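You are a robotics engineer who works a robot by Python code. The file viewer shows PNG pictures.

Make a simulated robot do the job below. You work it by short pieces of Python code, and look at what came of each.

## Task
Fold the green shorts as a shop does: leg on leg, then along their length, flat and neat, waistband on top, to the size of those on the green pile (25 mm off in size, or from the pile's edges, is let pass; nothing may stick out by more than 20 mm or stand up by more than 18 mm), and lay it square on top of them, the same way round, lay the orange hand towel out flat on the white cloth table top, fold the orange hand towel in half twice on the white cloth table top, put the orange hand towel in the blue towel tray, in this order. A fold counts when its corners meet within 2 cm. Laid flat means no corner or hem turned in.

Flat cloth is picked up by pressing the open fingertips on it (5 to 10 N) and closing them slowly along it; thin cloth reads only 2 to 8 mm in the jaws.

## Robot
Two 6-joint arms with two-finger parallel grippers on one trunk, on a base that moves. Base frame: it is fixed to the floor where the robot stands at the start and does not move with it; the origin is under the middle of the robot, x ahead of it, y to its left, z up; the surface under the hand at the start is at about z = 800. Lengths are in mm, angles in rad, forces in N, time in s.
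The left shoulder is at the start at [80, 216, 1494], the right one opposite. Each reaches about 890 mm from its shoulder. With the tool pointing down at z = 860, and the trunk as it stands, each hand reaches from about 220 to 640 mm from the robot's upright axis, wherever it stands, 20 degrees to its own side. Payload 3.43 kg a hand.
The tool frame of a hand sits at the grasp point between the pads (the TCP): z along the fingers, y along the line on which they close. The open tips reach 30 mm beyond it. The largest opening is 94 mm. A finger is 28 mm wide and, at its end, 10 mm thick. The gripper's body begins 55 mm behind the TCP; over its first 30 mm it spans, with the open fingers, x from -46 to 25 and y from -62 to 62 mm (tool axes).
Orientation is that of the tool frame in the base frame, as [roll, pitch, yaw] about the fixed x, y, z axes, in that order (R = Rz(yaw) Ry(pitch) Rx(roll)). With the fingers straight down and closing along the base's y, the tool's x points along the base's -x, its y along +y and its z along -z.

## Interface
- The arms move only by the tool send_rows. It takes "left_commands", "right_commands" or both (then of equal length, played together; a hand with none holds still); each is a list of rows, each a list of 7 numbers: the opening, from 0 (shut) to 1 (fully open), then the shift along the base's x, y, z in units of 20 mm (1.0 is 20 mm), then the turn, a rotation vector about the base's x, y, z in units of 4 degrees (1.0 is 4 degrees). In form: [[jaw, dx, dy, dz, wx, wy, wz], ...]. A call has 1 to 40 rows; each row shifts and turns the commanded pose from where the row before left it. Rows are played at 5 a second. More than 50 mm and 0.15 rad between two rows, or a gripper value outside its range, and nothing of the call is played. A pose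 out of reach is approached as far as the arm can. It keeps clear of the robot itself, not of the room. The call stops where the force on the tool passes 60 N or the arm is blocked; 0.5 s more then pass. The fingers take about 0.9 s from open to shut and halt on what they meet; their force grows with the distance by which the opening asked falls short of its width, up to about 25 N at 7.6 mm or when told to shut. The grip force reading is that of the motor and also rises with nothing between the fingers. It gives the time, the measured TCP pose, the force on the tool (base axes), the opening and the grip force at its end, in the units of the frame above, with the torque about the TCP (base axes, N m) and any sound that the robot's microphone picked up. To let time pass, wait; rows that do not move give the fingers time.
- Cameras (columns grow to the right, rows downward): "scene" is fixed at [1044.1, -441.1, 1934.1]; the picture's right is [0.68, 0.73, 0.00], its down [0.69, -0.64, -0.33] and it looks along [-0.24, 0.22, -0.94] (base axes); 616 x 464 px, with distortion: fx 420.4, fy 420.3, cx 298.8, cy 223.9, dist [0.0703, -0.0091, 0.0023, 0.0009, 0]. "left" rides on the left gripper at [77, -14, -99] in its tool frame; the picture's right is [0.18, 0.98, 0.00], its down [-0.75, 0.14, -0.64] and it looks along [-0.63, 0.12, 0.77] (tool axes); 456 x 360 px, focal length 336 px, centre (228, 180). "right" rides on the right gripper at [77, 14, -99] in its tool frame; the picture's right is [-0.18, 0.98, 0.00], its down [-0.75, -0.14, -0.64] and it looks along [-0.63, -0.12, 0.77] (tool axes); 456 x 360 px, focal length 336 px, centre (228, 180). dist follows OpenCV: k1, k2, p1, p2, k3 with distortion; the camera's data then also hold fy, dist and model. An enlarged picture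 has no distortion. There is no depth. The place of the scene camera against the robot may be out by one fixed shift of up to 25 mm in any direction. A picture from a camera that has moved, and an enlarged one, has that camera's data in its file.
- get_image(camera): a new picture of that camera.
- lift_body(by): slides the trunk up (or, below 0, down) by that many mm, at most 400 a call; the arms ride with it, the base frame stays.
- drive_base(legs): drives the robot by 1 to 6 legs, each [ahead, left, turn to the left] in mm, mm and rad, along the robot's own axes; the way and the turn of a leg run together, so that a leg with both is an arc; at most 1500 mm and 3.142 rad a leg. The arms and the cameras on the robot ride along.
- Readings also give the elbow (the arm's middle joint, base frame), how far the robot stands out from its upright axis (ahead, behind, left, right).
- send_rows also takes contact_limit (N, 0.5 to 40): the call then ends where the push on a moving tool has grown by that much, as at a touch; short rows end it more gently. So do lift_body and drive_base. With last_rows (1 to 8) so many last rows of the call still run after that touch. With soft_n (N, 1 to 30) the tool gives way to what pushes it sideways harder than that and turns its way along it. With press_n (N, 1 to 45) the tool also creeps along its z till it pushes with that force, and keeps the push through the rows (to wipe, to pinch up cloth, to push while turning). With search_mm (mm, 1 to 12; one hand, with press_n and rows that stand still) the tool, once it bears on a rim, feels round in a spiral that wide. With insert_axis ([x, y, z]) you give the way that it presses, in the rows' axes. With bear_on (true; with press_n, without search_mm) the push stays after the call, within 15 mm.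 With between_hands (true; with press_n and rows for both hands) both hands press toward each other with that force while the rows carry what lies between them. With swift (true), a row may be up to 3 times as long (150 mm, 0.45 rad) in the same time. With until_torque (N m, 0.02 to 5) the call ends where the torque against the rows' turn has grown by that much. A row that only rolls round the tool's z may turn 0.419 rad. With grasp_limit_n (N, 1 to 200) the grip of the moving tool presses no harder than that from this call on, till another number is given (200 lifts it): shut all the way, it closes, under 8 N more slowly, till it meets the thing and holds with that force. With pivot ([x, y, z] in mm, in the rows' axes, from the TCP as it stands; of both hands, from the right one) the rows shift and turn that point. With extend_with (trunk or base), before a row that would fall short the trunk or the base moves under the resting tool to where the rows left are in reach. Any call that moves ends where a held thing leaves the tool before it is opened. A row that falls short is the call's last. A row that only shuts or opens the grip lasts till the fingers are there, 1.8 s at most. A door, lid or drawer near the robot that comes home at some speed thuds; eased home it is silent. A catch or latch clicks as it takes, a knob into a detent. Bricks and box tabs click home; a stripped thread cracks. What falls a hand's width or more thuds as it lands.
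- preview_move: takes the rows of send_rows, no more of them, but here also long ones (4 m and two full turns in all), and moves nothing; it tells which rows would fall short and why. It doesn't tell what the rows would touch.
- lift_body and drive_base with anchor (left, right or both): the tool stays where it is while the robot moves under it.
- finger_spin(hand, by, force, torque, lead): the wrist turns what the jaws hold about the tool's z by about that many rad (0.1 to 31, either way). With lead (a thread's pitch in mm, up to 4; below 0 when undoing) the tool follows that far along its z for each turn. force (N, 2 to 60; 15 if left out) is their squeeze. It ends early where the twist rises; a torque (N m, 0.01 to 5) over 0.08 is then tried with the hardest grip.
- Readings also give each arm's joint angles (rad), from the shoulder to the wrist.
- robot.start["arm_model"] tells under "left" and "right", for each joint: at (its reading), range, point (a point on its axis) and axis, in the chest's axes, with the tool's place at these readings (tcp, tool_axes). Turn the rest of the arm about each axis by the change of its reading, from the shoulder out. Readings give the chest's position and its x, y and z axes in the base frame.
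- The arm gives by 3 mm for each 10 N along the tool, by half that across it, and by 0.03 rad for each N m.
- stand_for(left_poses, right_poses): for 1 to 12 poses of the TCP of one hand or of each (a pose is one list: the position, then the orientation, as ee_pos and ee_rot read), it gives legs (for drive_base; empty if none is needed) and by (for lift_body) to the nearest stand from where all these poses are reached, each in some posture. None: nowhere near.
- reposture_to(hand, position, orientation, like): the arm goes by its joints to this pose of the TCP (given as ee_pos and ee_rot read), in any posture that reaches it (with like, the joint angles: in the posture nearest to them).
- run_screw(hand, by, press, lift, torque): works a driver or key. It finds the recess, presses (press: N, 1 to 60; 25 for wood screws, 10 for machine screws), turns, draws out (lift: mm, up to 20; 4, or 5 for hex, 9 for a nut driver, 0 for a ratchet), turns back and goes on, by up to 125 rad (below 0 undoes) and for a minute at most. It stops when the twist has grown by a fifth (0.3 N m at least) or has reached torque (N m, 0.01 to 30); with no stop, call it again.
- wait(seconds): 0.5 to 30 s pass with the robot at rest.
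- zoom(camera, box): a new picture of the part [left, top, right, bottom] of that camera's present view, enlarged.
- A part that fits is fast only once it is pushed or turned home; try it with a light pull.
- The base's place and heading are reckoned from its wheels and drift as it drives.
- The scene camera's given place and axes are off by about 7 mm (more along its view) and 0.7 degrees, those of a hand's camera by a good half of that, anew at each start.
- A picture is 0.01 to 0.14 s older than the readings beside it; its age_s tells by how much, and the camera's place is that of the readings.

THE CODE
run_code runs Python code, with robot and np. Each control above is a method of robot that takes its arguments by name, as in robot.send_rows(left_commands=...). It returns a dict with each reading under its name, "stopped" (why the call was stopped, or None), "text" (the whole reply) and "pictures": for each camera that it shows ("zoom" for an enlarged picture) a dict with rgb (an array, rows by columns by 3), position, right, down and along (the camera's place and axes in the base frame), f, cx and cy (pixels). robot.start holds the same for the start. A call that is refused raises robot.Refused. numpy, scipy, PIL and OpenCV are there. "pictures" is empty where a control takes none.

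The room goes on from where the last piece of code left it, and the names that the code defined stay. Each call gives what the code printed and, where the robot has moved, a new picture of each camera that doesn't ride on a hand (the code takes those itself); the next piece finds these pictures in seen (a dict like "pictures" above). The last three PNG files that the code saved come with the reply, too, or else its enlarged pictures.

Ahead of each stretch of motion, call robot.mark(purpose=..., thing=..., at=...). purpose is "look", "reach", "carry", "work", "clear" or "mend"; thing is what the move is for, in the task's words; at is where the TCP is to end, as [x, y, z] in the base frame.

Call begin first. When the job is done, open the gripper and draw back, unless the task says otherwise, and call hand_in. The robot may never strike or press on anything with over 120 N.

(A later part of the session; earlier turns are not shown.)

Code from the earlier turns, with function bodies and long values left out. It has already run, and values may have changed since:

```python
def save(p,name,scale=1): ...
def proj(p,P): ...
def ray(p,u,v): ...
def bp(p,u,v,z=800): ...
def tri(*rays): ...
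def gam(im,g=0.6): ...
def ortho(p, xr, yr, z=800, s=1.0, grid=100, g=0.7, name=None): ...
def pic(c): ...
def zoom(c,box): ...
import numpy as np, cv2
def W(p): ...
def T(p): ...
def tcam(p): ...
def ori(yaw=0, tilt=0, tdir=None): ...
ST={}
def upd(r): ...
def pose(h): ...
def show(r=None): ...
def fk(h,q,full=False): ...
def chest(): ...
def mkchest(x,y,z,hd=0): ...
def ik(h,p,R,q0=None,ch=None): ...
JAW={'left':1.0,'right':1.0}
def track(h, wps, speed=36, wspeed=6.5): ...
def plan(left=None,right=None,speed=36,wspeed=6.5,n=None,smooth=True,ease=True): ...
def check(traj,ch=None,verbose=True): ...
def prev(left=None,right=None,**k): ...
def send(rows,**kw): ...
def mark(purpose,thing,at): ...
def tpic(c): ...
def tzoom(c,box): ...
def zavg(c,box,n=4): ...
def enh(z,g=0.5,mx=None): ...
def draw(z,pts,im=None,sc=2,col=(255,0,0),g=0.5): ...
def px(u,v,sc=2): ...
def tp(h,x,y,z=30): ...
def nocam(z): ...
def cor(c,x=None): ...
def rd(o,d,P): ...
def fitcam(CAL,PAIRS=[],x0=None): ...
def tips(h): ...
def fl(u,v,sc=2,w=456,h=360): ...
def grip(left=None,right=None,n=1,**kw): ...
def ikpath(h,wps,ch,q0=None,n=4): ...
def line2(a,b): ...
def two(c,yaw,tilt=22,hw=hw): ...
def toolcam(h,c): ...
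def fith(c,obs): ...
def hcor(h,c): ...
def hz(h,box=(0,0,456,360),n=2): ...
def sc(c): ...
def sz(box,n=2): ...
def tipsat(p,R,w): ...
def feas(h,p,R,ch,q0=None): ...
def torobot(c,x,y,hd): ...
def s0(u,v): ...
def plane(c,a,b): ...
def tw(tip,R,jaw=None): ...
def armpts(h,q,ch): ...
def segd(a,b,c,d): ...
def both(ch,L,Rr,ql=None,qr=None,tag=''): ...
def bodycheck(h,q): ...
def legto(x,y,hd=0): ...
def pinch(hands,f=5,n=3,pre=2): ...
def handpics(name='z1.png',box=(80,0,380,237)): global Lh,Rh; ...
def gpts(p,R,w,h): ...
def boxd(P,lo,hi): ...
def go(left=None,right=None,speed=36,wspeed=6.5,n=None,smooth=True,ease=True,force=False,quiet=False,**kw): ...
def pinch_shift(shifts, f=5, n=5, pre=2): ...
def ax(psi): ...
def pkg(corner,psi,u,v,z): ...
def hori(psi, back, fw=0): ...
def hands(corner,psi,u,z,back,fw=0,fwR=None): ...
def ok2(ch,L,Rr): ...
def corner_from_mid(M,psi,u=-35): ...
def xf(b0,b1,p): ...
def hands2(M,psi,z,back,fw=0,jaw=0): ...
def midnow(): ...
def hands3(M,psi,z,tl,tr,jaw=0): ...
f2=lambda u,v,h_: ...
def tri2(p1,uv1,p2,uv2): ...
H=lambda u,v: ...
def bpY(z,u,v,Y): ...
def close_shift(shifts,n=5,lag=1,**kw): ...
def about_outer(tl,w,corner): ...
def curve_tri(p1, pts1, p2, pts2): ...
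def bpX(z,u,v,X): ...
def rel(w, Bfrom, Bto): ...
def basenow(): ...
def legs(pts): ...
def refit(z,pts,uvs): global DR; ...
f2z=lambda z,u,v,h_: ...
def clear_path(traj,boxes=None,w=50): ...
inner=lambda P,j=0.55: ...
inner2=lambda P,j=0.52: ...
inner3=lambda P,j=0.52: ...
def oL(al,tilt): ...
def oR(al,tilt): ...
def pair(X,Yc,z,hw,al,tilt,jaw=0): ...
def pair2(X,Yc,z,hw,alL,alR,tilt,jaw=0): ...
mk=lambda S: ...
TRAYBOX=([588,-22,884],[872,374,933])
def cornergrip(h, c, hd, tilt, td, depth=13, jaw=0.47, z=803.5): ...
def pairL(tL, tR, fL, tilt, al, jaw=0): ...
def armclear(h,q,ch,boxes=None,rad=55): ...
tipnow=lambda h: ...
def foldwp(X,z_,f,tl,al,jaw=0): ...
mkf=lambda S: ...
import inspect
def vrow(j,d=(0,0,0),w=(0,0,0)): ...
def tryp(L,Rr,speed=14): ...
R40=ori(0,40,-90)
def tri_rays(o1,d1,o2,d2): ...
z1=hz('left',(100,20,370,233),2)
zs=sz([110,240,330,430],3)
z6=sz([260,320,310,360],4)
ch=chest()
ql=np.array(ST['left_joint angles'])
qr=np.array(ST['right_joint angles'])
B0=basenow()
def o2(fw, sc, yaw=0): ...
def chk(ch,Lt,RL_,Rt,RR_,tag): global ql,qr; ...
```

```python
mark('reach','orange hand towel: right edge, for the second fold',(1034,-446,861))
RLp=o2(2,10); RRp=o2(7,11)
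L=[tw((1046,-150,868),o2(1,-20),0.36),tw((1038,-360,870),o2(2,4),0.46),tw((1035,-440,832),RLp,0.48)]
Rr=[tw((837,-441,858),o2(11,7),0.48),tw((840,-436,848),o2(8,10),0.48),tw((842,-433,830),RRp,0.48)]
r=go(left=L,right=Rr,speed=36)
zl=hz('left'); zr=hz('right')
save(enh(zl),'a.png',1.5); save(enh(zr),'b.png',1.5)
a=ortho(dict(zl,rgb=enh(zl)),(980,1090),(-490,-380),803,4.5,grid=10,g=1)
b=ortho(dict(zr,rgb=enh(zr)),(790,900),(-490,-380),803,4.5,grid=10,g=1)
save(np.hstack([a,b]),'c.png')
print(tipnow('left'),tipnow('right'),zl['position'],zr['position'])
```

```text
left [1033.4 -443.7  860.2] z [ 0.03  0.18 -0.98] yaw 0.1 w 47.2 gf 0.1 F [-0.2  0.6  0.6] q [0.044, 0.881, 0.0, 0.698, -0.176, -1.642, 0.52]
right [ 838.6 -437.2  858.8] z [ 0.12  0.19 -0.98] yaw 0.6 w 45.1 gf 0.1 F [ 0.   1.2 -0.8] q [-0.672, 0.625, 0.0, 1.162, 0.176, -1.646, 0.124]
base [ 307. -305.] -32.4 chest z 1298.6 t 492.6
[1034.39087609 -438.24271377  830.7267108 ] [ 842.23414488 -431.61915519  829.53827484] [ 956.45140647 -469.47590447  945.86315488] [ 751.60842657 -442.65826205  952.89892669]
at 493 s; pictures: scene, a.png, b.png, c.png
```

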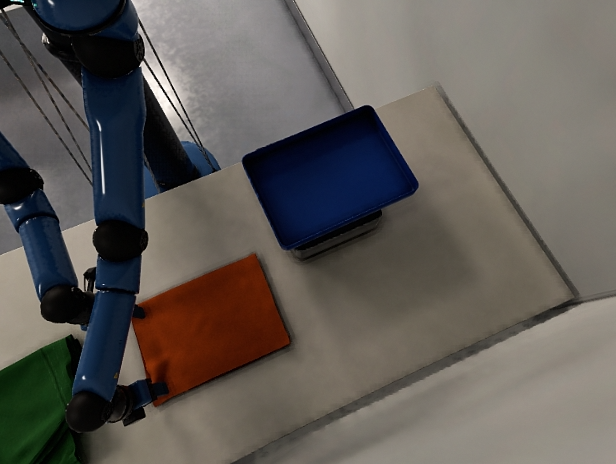

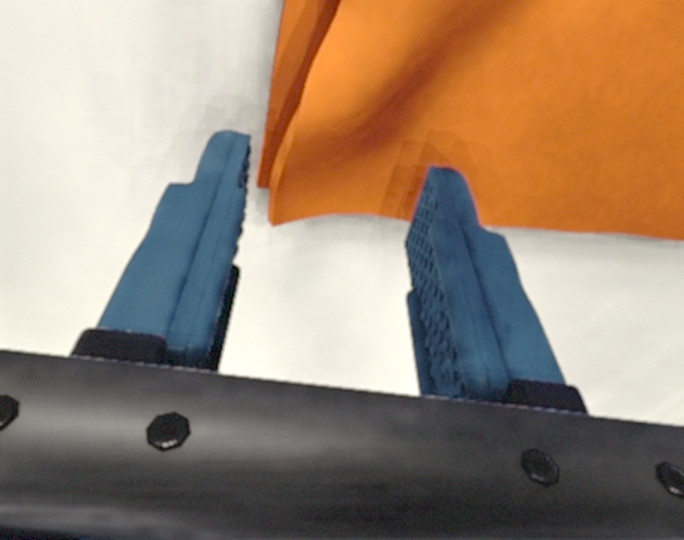

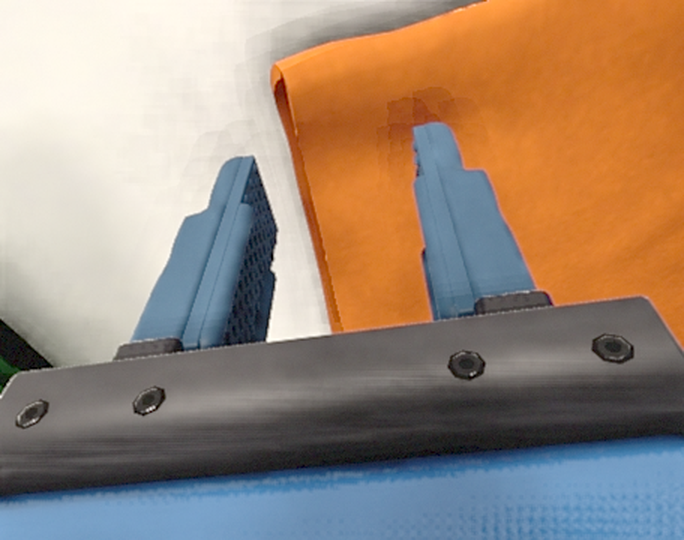

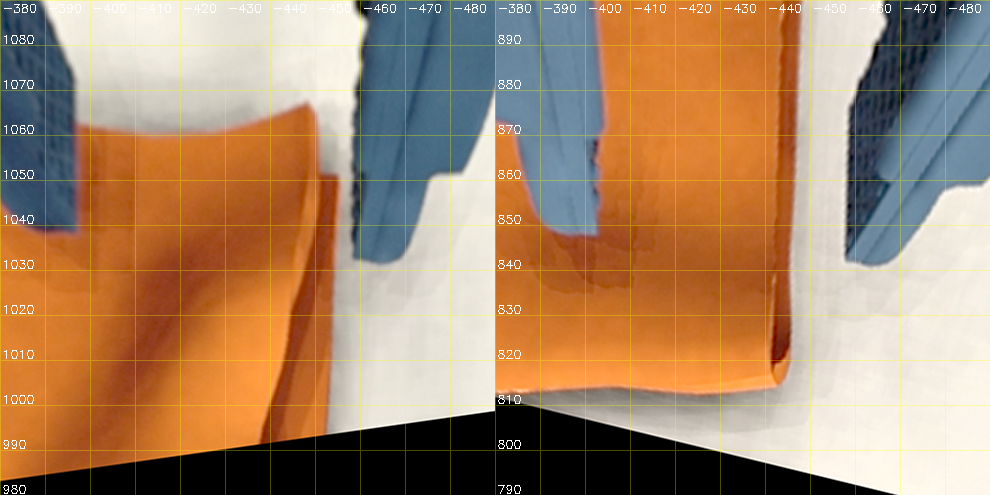

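```python
mark('reach','orange hand towel: pinch the right edge',(1034,-428,835))
r=go(left=[tw((1034,-441,816),RLp,0.48),tw((1034,-441,806),RLp,0.48)],right=[tw((844,-430.5,817),RRp,0.48),tw((844,-430.5,807.5),RRp,0.48)],speed=9,quiet=True)
show(r); print(tipnow('left'),tipnow('right'))
def pinch2(shifts,f=4,n=5,pre=2,**kw):
    rows={}
    for h,s in shifts.items():
        d=np.array(s,float)/n
        js=[JAW[h]]*pre+[JAW[h]*(1-(i+1)/n) for i in range(n)]+[0.0]
        ds=[np.zeros(3)]*(pre+1)+[d]*n
        rows[h+'_commands']=[vrow(j,x) for j,x in zip(js,ds)]
    r=send(rows,press_n=f,**kw); show(r); return r
zl=hz('left'); zr=hz('right'); save(np.hstack([enh(zl),enh(zr)]),'a.png',1.3)
```

```text
left [1033.7 -447.4  836.7] z [ 0.04  0.17 -0.98] yaw 0.1 w 44.7 gf 0.0 F [-0.1  1.5 -0.2] q [0.044, 0.908, 0.0, 0.572, -0.168, -1.534, 0.539]
right [ 840.9 -437.1  837.5] z [ 0.12  0.2  -0.97] yaw 0.8 w 45.1 gf 0.0 F [ 0.3  0.1 -0.2] q [-0.67, 0.623, 0.0, 1.098, 0.183, -1.576, 0.112]
base [ 307. -305.] -32.4 chest z 1298.6 t 493.8
[1034.75431037 -442.29709112  807.1648644 ] [ 844.64424329 -431.27835955  808.30960248]
at 494 s; pictures: scene, a.png
```

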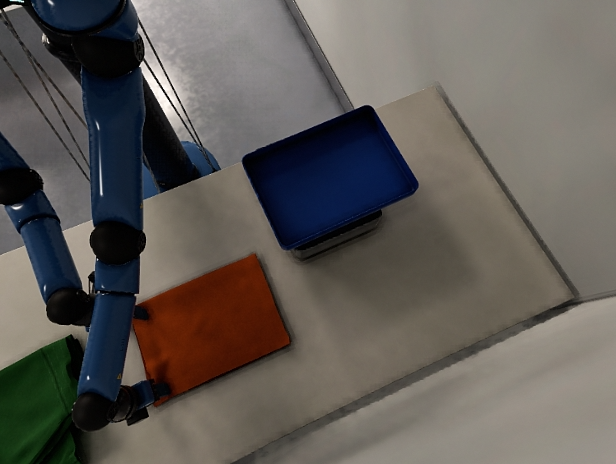

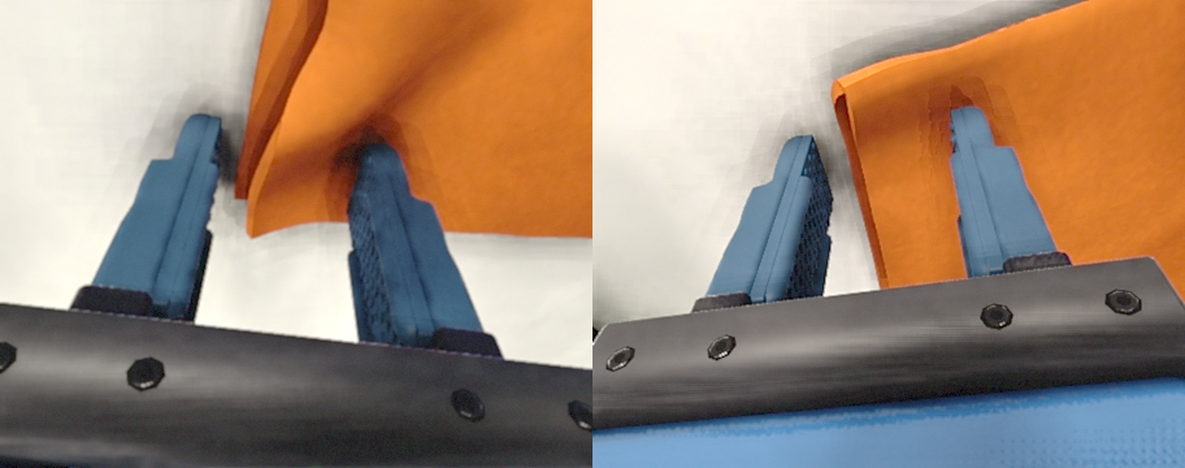

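```python
def pinch_rows(spec,n=5,pre=3):
    rows={}
    for h,(s,w) in spec.items():
        d=np.array(s,float)/n; w=np.array(w,float)/n
        js=[JAW[h]]*pre+[JAW[h]*(1-(i+1)/n) for i in range(n)]+[0.0]
        rows[h+'_commands']=[vrow(j) if k<=pre else vrow(j,d,w) for k,j in enumerate(js)]
    return rows
rows=pinch_rows({'left':((0,13,0),(4.5,0,0)),'right':((0,13,0),(6,0,0))})
t=robot.preview_move(**rows)['text']; print(t[:200])
if 'every row is in reach' in t:
    r=send(rows,press_n=4,grasp_limit_n=14); show(r); print(tipnow('left'),tipnow('right'))
    zl=hz('left'); zr=hz('right'); save(np.hstack([enh(zl),enh(zr)]),'a.png',1.5)
```

```text
every row is in reach
left [1032.6 -433.   834.7] z [ 0.03  0.24 -0.97] yaw 0.2 w 16.2 gf 11.9 F [-0.4 -0.6  1.8] q [0.042, 0.935, 0.0, 0.494, -0.229, -1.531, 0.55]
right [ 838.7 -422.6  836.3] z [ 0.13  0.3  -0.95] yaw 0.6 w 7.4 gf 13.3 F [-0.4 -0.1  4.3] q [-0.658, 0.623, 0.0, 1.079, 0.288, -1.546, 0.108]
base [ 307. -305.] -32.4 chest z 1299.0 t 496.9
[1033.50081454 -425.67914315  805.62793132] [ 842.4414363  -413.72623889  807.88822533]
at 497 s; pictures: scene, a.png
```

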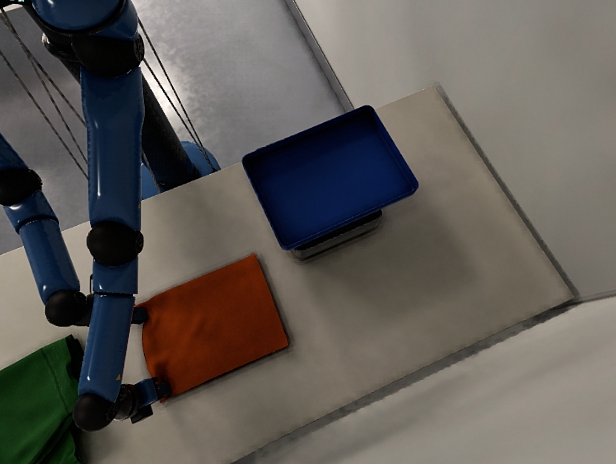

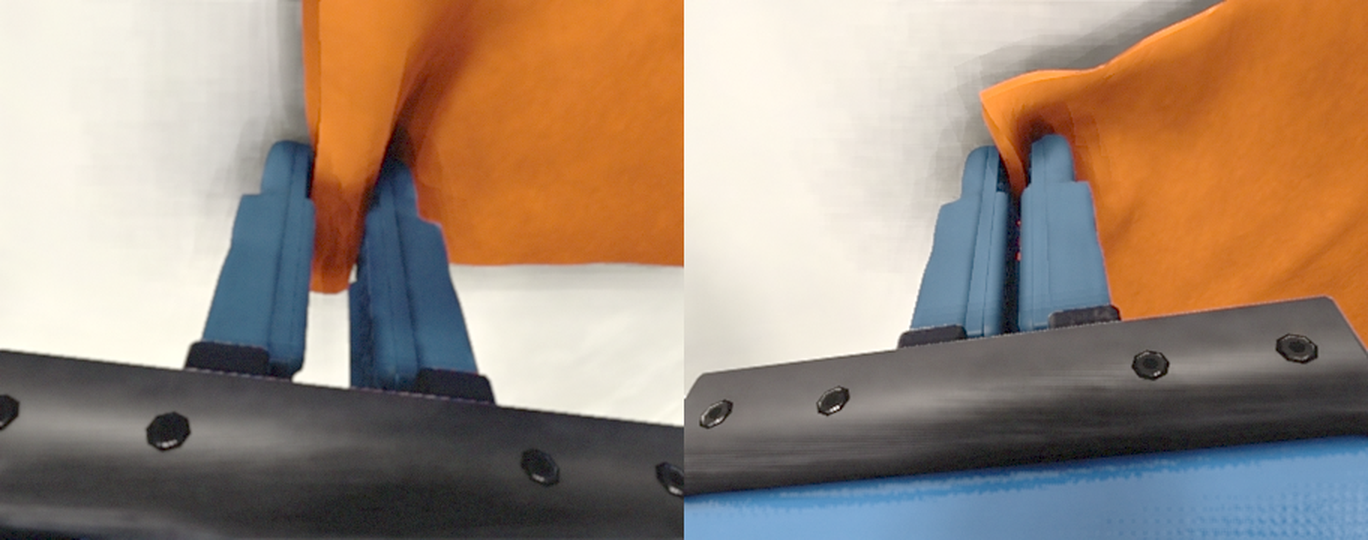

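```python
mark('work','orange hand towel: second fold',(1034,-366,930))
L=[tw((1034,-417,838),o2(2,12),0),tw((1034,-394,876),o2(2,6),0),tw((1035,-365,900),o2(2,-1),0)]
Rr=[tw((843,-406,839),o2(8,15),0),tw((843,-384,876),o2(9,12),0),tw((843,-356,900),o2(10,9),0)]
r=go(left=L,right=Rr,speed=20)
zl=hz('left'); zr=hz('right'); save(np.hstack([enh(zl),enh(zr)]),'a.png',1.5)
zs=sz([110,240,330,430],3); save(enh(zs),'b.png',1.5)
ortho(dict(zs,rgb=enh(zs)),(780,1120),(-490,-40),803,2,grid=50,g=1,name='c.png')
```

```text
left n 8 maxerr 0.0 at 3 qend [ 0.23  0.71  0.    1.25  0.01 -1.92  0.35] maxdq 0.14
right n 8 maxerr 0.0 at 4 qend [-0.82  0.68  0.    1.28  0.11 -1.75  0.28] maxdq 0.04
Traceback (most recent call last):
  File "code253", line 4, in <module>
    r=go(left=L,right=Rr,speed=20)
  File "code73", line 7, in go
    check(traj); raise RuntimeError('nothing moved: '+t[:700])
                 ^^^^^^^^^^^^^^^^^^^^^^^^^^^^^^^^^^^^^^^^^^^^^
RuntimeError: nothing moved: right hand would fall short: row 6, 7 (row 6: the arm would meet the other arm; short by 10.0 mm and 0.017 rad; the last pose is in reach with the trunk moved by 150.0 mm; with extend_with the robot looks for a place from which the rows are in reach)
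at 497 s; pictures: scene
```

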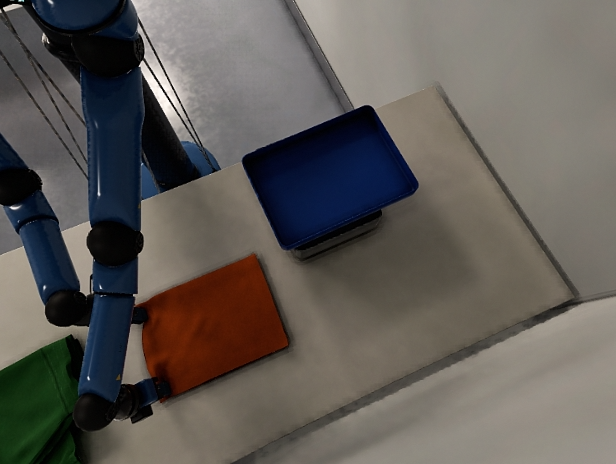

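```python
L=[tw((1034,-417,838),o2(2,10),0),tw((1034,-394,876),o2(2,1),0),tw((1035,-365,900),o2(1,-9),0)]
Rr=[tw((843,-406,839),o2(8,16),0),tw((843,-384,876),o2(9,15),0),tw((843,-356,900),o2(10,13),0)]
both(chest(),L[-1][:2],Rr[-1][:2],ql,qr)
r=go(left=L,right=Rr,speed=20)
zl=hz('left'); zr=hz('right'); save(np.hstack([enh(zl),enh(zr)]),'a.png',1.5)
zs=sz([110,240,330,430],3); save(enh(zs),'b.png',1.5)
ortho(dict(zs,rgb=enh(zs)),(780,1120),(-490,-40),803,2,grid=50,g=1,name='c.png')
```

```text
L 0 [ 0.29  0.69  1.28  0.15 -1.9   0.34] R 0 [-0.79  0.67  1.29  0.18 -1.74  0.27] gap 124 elbow z 1043 1038
left [1035.2 -360.4  928.7] z [ 0.02 -0.16 -0.99] yaw -0.5 w 15.8 gf 14.9 F [ 1.2 -1.1  0. ] q [0.286, 0.686, 0.0, 1.285, 0.154, -1.901, 0.337]
right [ 838.6 -362.9  927.2] z [ 0.17  0.23 -0.96] yaw 1.6 w 4.7 gf 14.8 F [-0.2  0.5 -0.4] q [-0.789, 0.668, 0.0, 1.293, 0.194, -1.74, 0.264]
base [ 307. -305.] -32.4 chest z 1299.1 t 498.9
at 499 s; pictures: scene, a.png, b.png, c.png
```

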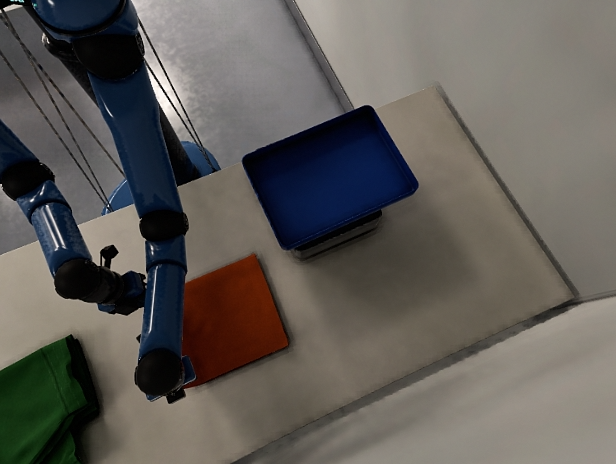

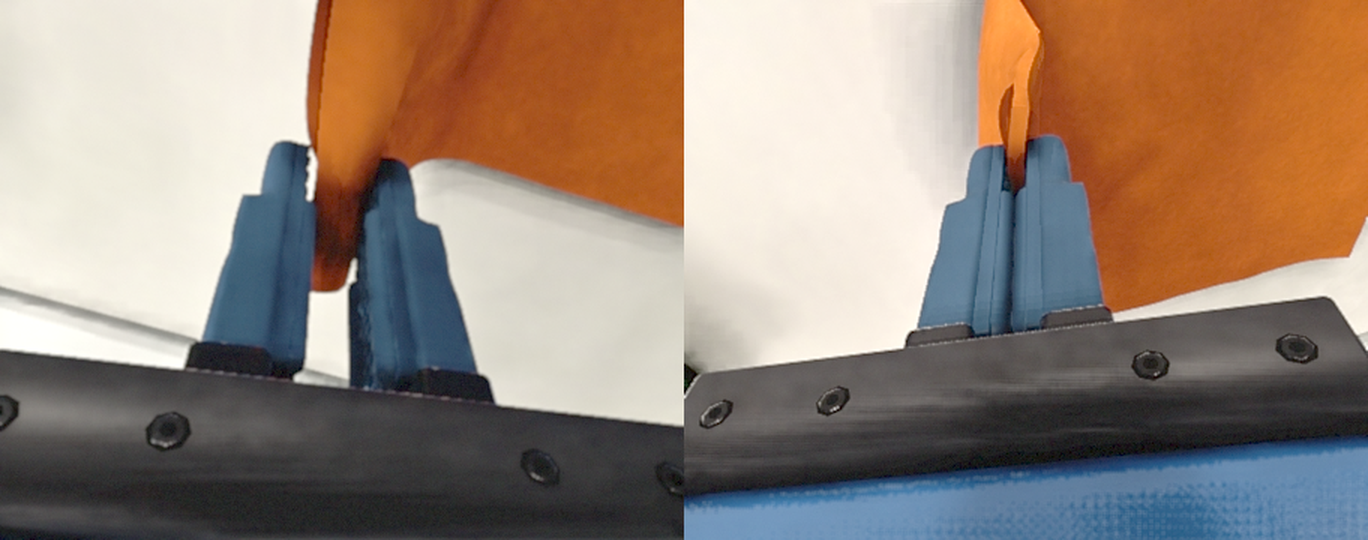

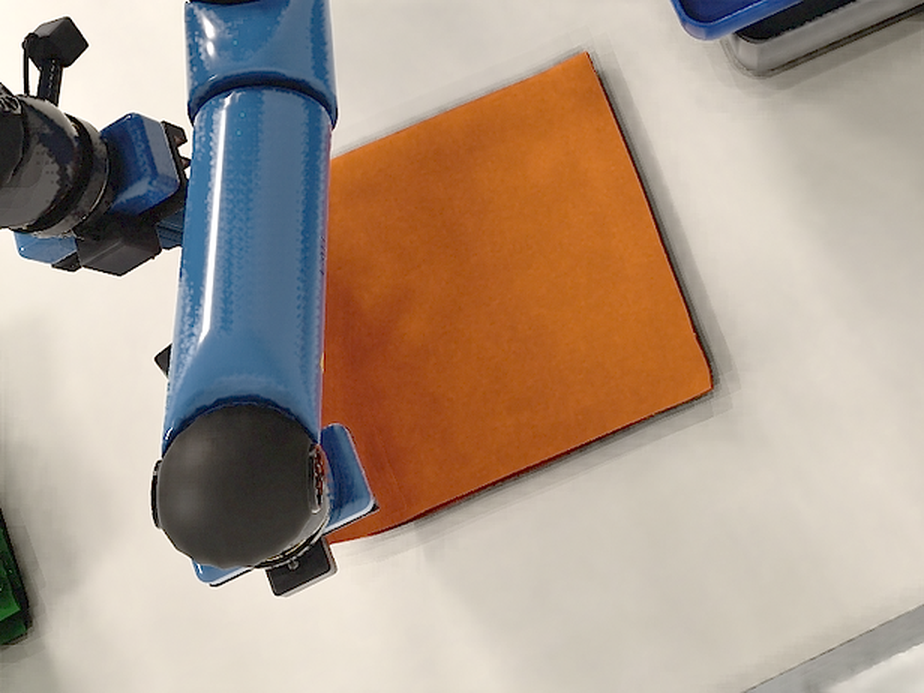

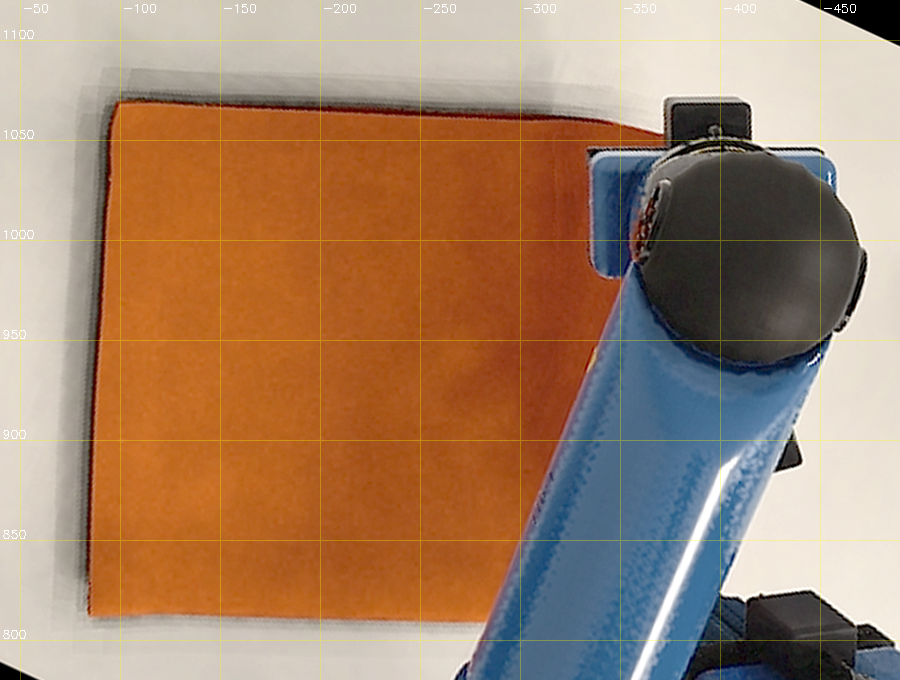

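```python
z1=hz('right',(160,0,320,126),3); save(enh(z1),'a.png',2)
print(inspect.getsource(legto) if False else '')
print(legto(307,-120,-32.4))
```

```text
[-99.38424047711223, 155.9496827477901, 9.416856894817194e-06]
at 499 s; pictures: a.png
```

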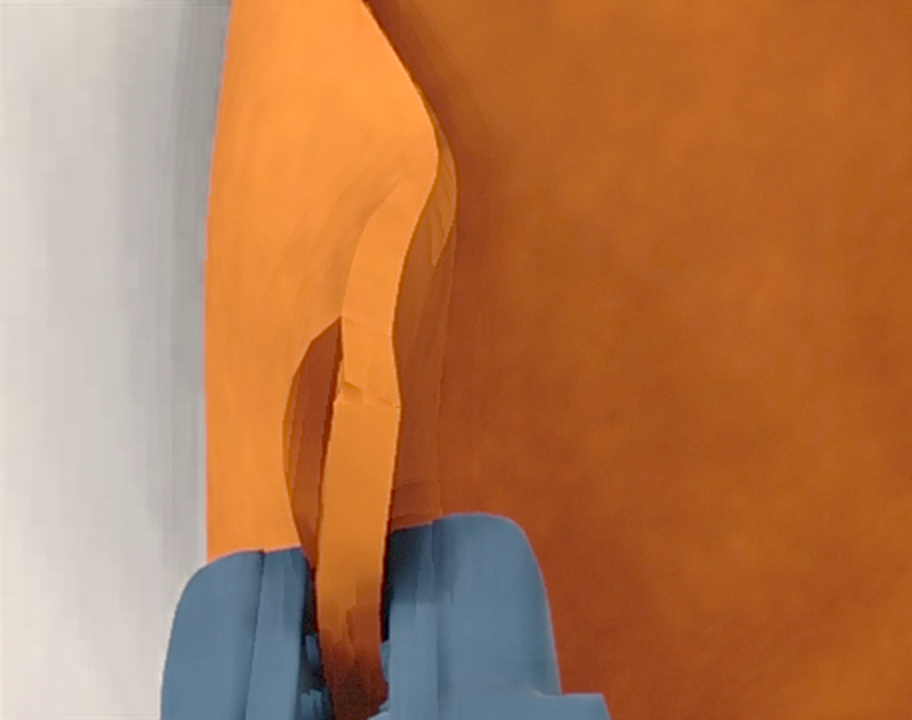

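```python
mark('work','orange hand towel: second fold',(1035,-175,929))
r=robot.drive_base(legs=[[float(x) for x in legto(307,-120,-32.4)]]); upd(r); show(r)
print(tipnow('left'),tipnow('right'))
zl=hz('left'); zr=hz('right'); save(np.hstack([enh(zl),enh(zr)]),'a.png',1.5)
zs=sz([140,210,360,400],3); save(enh(zs),'b.png',1.5)
ortho(dict(zs,rgb=enh(zs)),(780,1120),(-400,-0),803,2,grid=50,g=1,name='c.png')
```

```text
left [1039.1 -172.6  928.9] z [ 0.02 -0.16 -0.99] yaw -0.3 w 15.8 gf 14.3 F [ 0.3 -0.2 -0.4] q [0.286, 0.686, 0.0, 1.285, 0.152, -1.901, 0.337]
right [ 842.7 -175.   927.1] z [ 0.17  0.22 -0.96] yaw 1.6 w 4.7 gf 14.6 F [-0.3  0.6  0.6] q [-0.792, 0.67, 0.0, 1.293, 0.187, -1.738, 0.264]
base [ 311. -121.] -32.9 chest z 1297.8 t 501.4
[1039.79374273 -177.23534548  899.27423877] [ 847.8197976  -168.28817658  898.3098965 ]
at 501 s; pictures: scene, a.png, b.png, c.png
```

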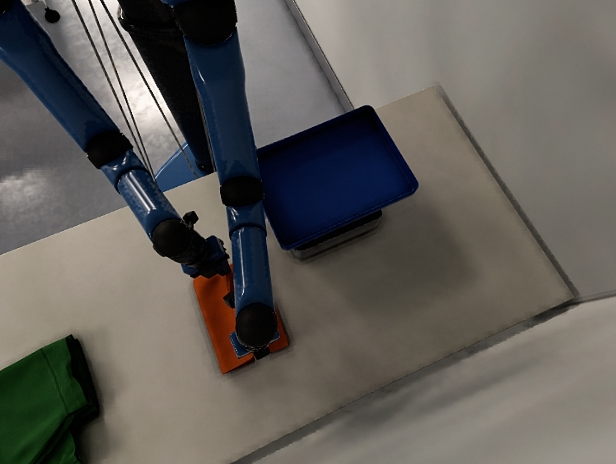

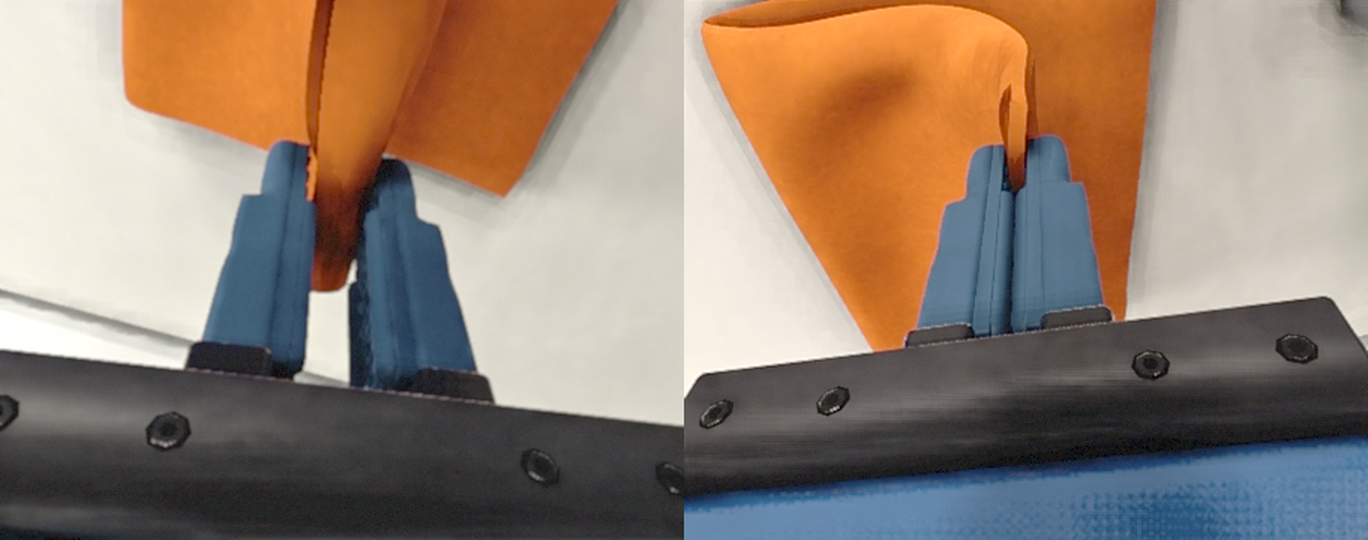

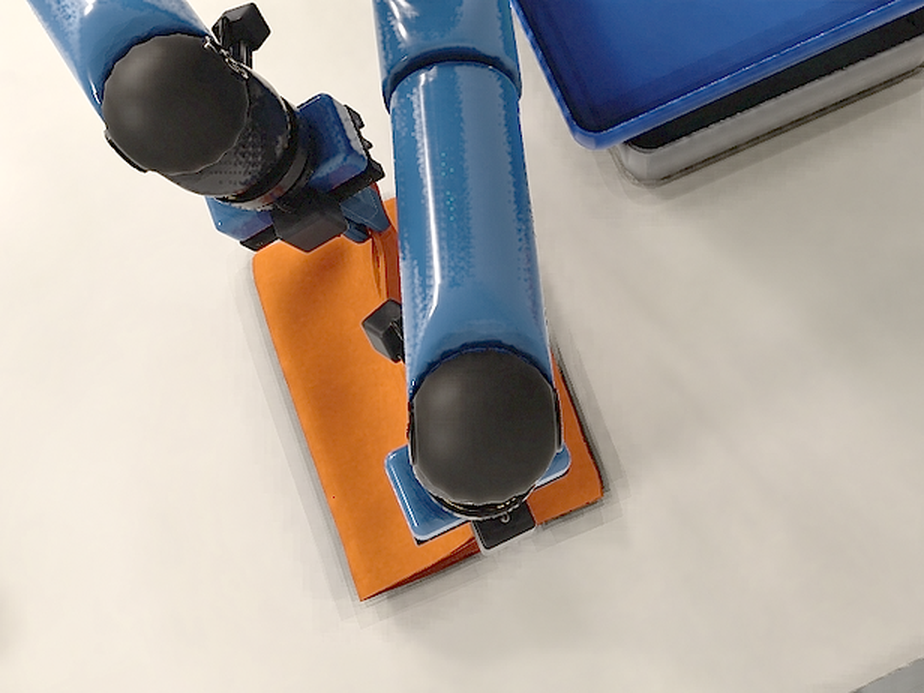

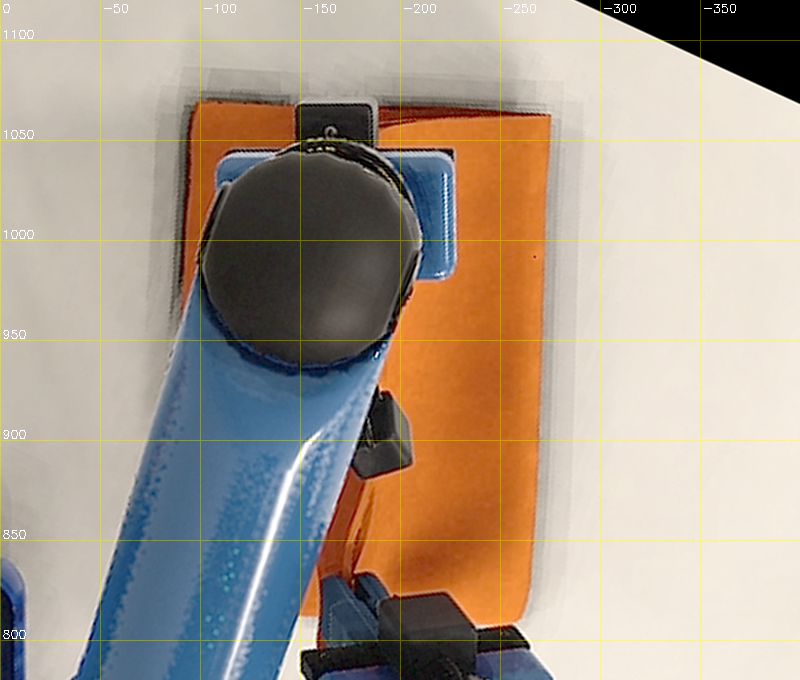

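```python
for h in (808,814): print('TL',h,bp(zl,503/1.5,197/1.5,h).round(1),'edge',bp(zl,618/1.5,3/1.5,h).round(1),'fold far',bp(zl,126/1.5,98/1.5,h).round(1))
for h in (808,814): print('R cam: left edge',bp(zr,(1157-684)/1.5,3/1.5,h).round(1),bp(zr,(1127-684)/1.5,315/1.5,h).round(1),'far corner? fold near',bp(zr,(702-684)/1.5,25/1.5,h).round(1))
z6=sz([265,322,310,356],4); save(enh(z6),'a.png',1.5)
print('scene TL',bp(zs,601/1.5,497/1.5,810).round(1),'fold far',bp(zs,360/1.5,600/1.5,810).round(1))
z1=hz('left',(150,60,310,210),3); save(enh(z1),'b.png',2)
```

```text
TL 808 [1075.7 -103.6  808. ] edge [991.5 -95.4 808. ] fold far [1072.4 -282.3  808. ]
TL 814 [1072.5 -105.4  814. ] edge [990.6 -97.4 814. ] fold far [1069.3 -279.   814. ]
R cam: left edge [850.5 -86.  808. ] [1077.8  -99.9  808. ] far corner? fold near [ 814.2 -259.6  808. ]
R cam: left edge [847.7 -88.8 814. ] [1068.4 -102.3  814. ] far corner? fold near [ 812.4 -257.4  814. ]
scene TL [1070.1  -99.4  810. ] fold far [1062.8 -273.8  810. ]
at 501 s; pictures: a.png, b.png
```

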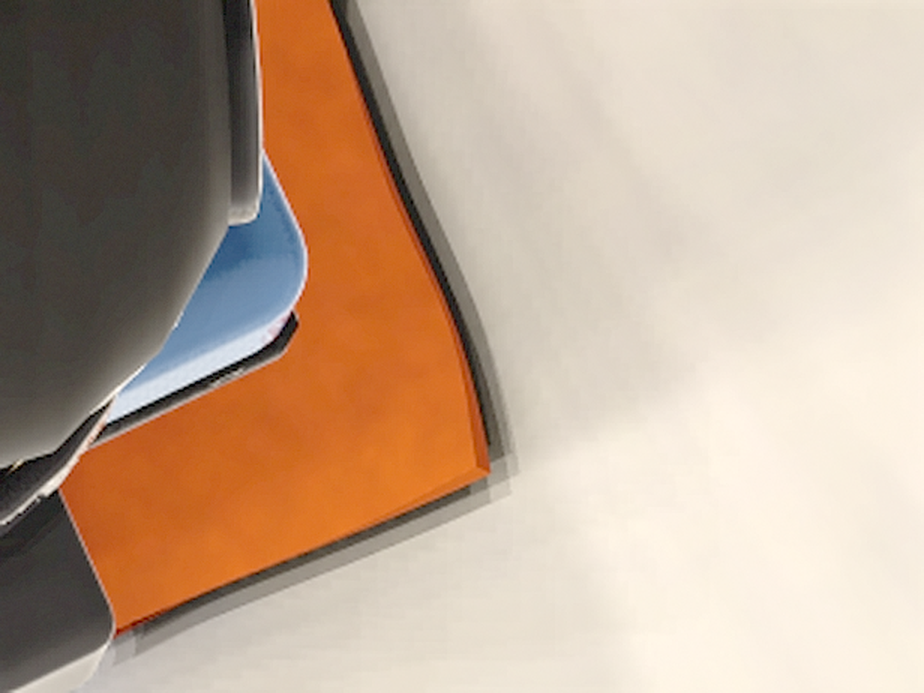

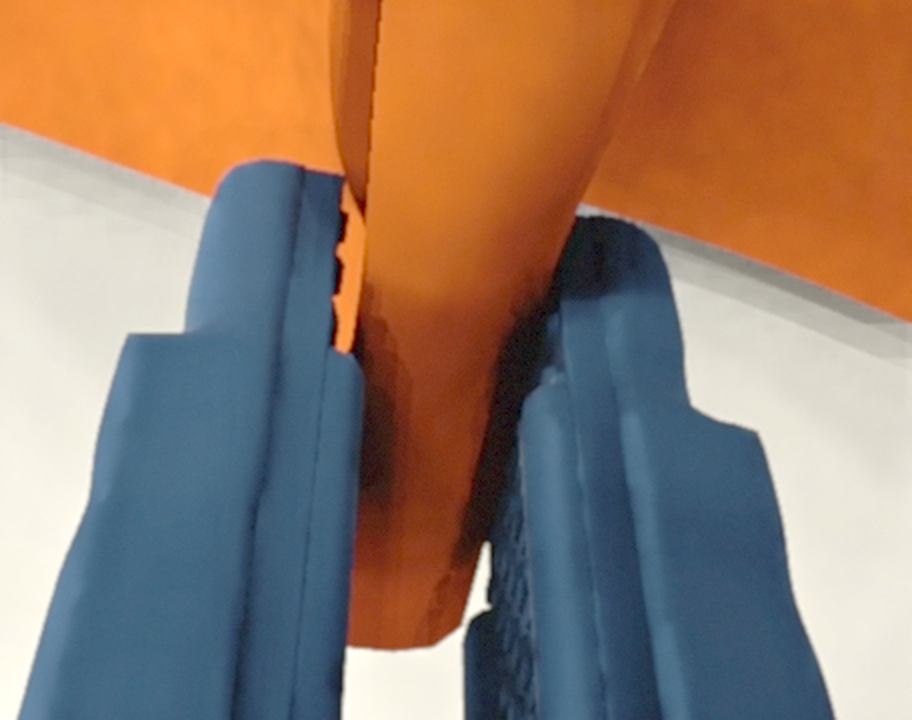

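```python
mark('work','orange hand towel: second fold',(1050,-130,862))
L=[tw((1045,-159,870),o2(1,-22),0),tw((1050,-146,838),o2(0,-33),0)]
Rr=[tw((851,-142,871),o2(9,6),0),tw((855,-123,840),o2(8,0),0)]
ql,qr=np.array(ST['left_joint angles']),np.array(ST['right_joint angles'])
chk(chest(),(1050,-146,838),o2(0,-33),(855,-123,840),o2(8,0),'pre'); chk(chest(),(1050,-143,822),o2(0,-35),(855,-118,824),o2(8,-2),'lay')
r=go(left=L,right=Rr,speed=16,wspeed=5)
print(tipnow('left'),tipnow('right'))
zl=hz('left'); zr=hz('right'); save(np.hstack([enh(zl),enh(zr)]),'a.png',1.5)
zs=sz([140,210,360,400],3); save(enh(zs),'b.png',1.5)
ortho(dict(zs,rgb=enh(zs)),(780,1120),(-400,-0),808,2,grid=50,g=1,name='c.png')
```

```text
pre L 0 [ 0.51  0.61  1.11  0.58 -1.67  0.14] R 0 [-0.95  0.8   0.9  -0.05 -1.56  0.37] gap 120 elbow z 1022 1071
     clear 34 117 hands 93 39 camL in R [-133.   36.  -66.]
lay L 0 [ 0.53  0.61  1.05  0.61 -1.62  0.09] R 0 [-0.97  0.82  0.8  -0.09 -1.5   0.4 ] gap 114 elbow z 1022 1078
     clear 31 97 hands 87 30 camL in R [-132.   34.  -65.]
left [1048.9 -131.2  863.5] z [ 0.   -0.54 -0.84] yaw 0.2 w 15.8 gf 14.3 F [-1.   0.9  0. ] q [0.506, 0.609, 0.0, 1.121, 0.578, -1.667, 0.141]
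right [ 851.8 -124.3  868.6] z [ 0.14  0.01 -0.99] yaw 0.3 w 4.7 gf 15.4 F [ 0.7  0.4 -0.3] q [-0.944, 0.792, 0.0, 0.901, -0.044, -1.559, 0.365]
base [ 311. -122.] -32.9 chest z 1298.7 t 503.1
[1048.96866624 -147.46118321  838.31758714] [ 856.03385934 -124.0898508   838.90280813]
at 503 s; pictures: scene, a.png, b.png, c.png
```

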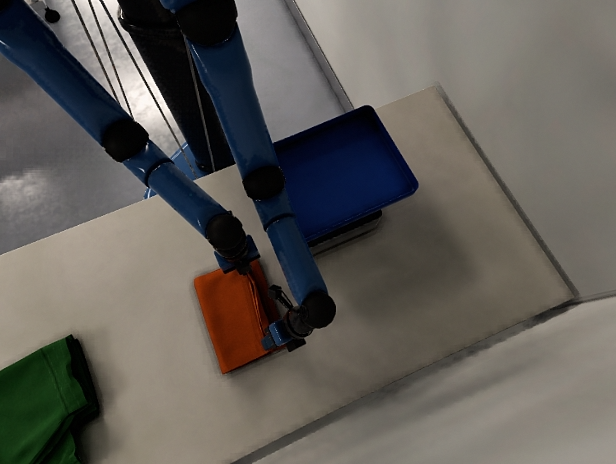

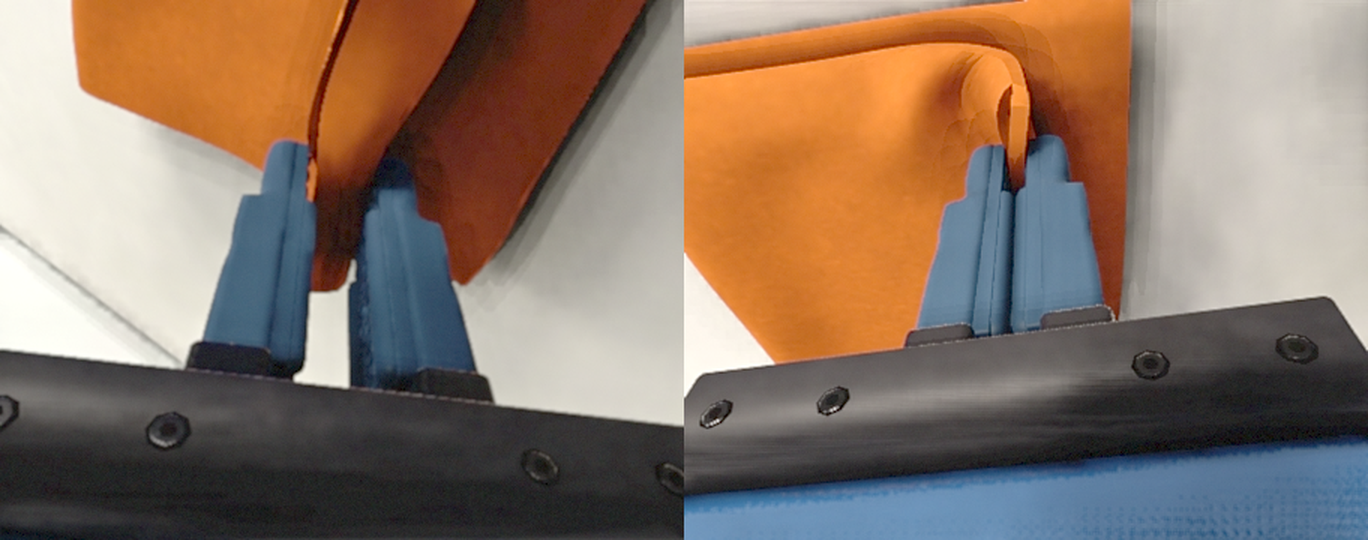

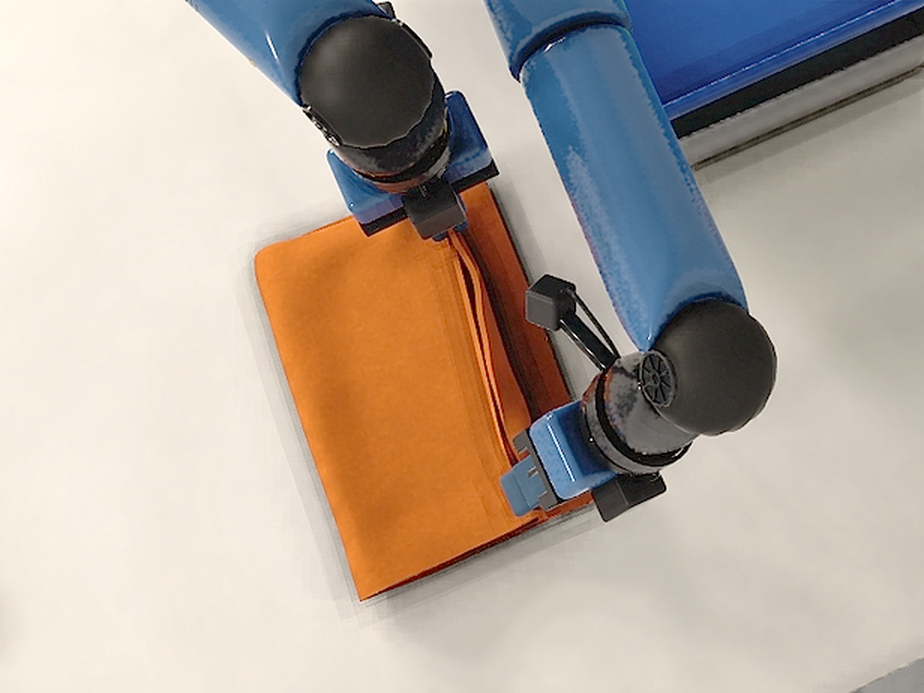

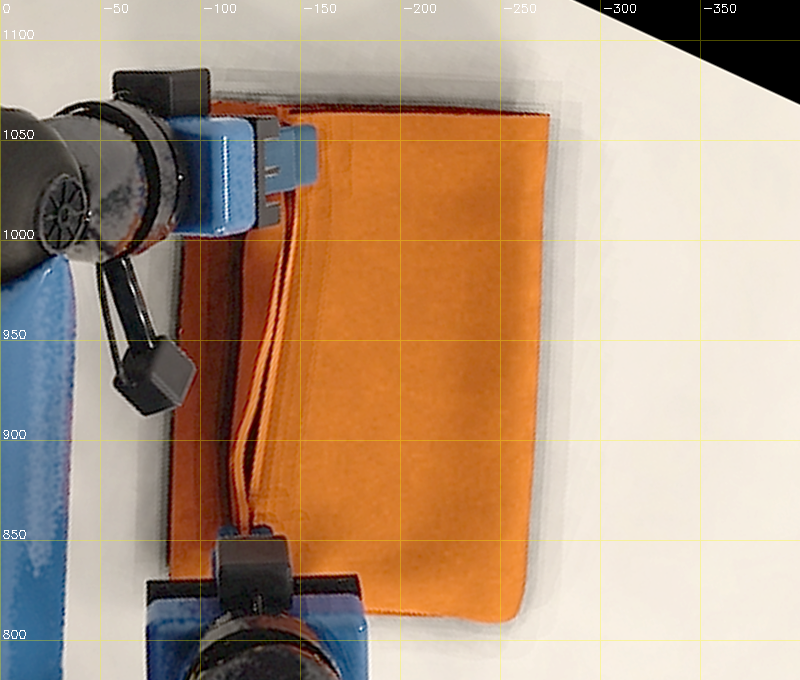

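```python
mark('work','orange hand towel: second fold',(1052,-126,847))
r=go(left=[tw((1052,-143,823),o2(0,-35),0)],right=[tw((857,-118,824),o2(8,-2),0)],speed=8,quiet=True)
mark('clear','orange hand towel',(1052,-128,851))
r=go(left=[tw((1052,-143,823),o2(0,-35),0.17),tw((1052,-146,825),o2(0,-34),0.27),tw((1052,-148,827),o2(0,-32),0.38)],right=[tw((857,-118,824),o2(8,-2),0.08),tw((857,-118,824),o2(8,-2),0.2),tw((857,-117,824),o2(8,-2),0.38)],n=5,grasp_limit_n=200)
print(tipnow('left'),tipnow('right'))
zl=hz('left'); zr=hz('right'); save(np.hstack([enh(zl),enh(zr)]),'a.png',1.5)
zs=sz([160,235,330,385],3); save(enh(zs),'b.png',1.5)
ortho(dict(zs,rgb=enh(zs)),(780,1120),(-350,-0),812,2.2,grid=50,g=1,name='c.png')
```

```text
left n 4 maxerr 0.0 at 0 qend [ 0.53  0.62  0.    1.04  0.61 -1.61  0.09] maxdq 0.03
right n 4 maxerr 0.0 at 0 qend [-0.97  0.83  0.    0.77 -0.09 -1.49  0.4 ] maxdq 0.04
Traceback (most recent call last):
  File "code259", line 2, in <module>
    r=go(left=[tw((1052,-143,823),o2(0,-35),0)],right=[tw((857,-118,824),o2(8,-2),0)],speed=8,quiet=True)
  File "code73", line 7, in go
    check(traj); raise RuntimeError('nothing moved: '+t[:700])
                 ^^^^^^^^^^^^^^^^^^^^^^^^^^^^^^^^^^^^^^^^^^^^^
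RuntimeError: nothing moved: right hand would fall short: row 4 (row 4: the arm would meet the robot's body; short by 3.0 mm and 0.0 rad; no clear posture reaches the last pose from here; it does with the base 0.0 mm ahead and 100.0 to the left; it does with the tool turned by [0.105, -0.227, 0.035] rad about the base axes; with extend_with the robot looks for a place from which the rows are in reach)
at 503 s; pictures: scene
```

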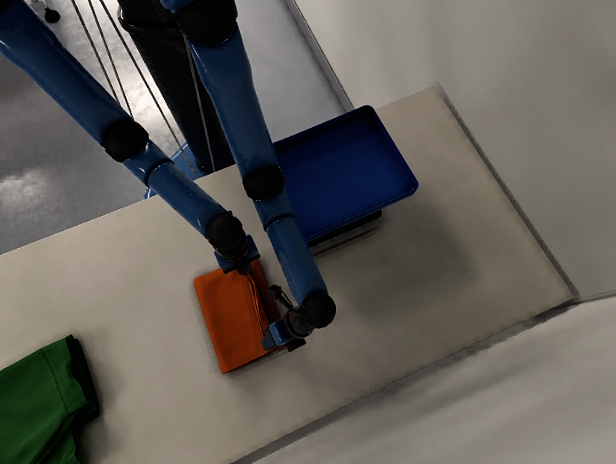

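```python
mark('work','orange hand towel: second fold',(1052,-126,847))
RRl=o2(10,4)
r=go(left=[tw((1052,-143,823),o2(0,-35),0)],right=[tw((857,-118,824),RRl,0)],speed=8,quiet=True)
mark('clear','orange hand towel',(1052,-128,851))
r=go(left=[tw((1052,-143,823),o2(0,-35),0.17),tw((1052,-146,825),o2(0,-34),0.27),tw((1052,-148,827),o2(0,-32),0.38)],right=[tw((857,-118,824),RRl,0.08),tw((857,-118,824),RRl,0.2),tw((857,-117,824),RRl,0.38)],n=5,grasp_limit_n=200)
print(tipnow('left'),tipnow('right'))
zl=hz('left'); zr=hz('right'); save(np.hstack([enh(zl),enh(zr)]),'a.png',1.5)
zs=sz([160,235,330,385],3); save(enh(zs),'b.png',1.5)
ortho(dict(zs,rgb=enh(zs)),(780,1120),(-350,-0),812,2.2,grid=50,g=1,name='c.png')
```

```text
left [1054.1 -133.3  852.6] z [-0.   -0.53 -0.85] yaw -0.1 w 35.5 gf 0.0 F [ 0.1 -1.2  0.4] q [0.496, 0.63, 0.0, 1.049, 0.553, -1.625, 0.12]
right [ 852.4 -117.7  851.6] z [ 0.17  0.07 -0.98] yaw 0.4 w 35.8 gf 0.0 F [ 0.8 -0.2  0.6] q [-0.937, 0.768, 0.0, 0.885, 0.003, -1.464, 0.363]
base [ 311. -122.] -32.9 chest z 1298.7 t 505.9
[1054.00956591 -149.1168322   827.09656221] [ 857.5296954  -115.63536387  822.11421329]
at 506 s; pictures: scene, a.png, b.png, c.png
```

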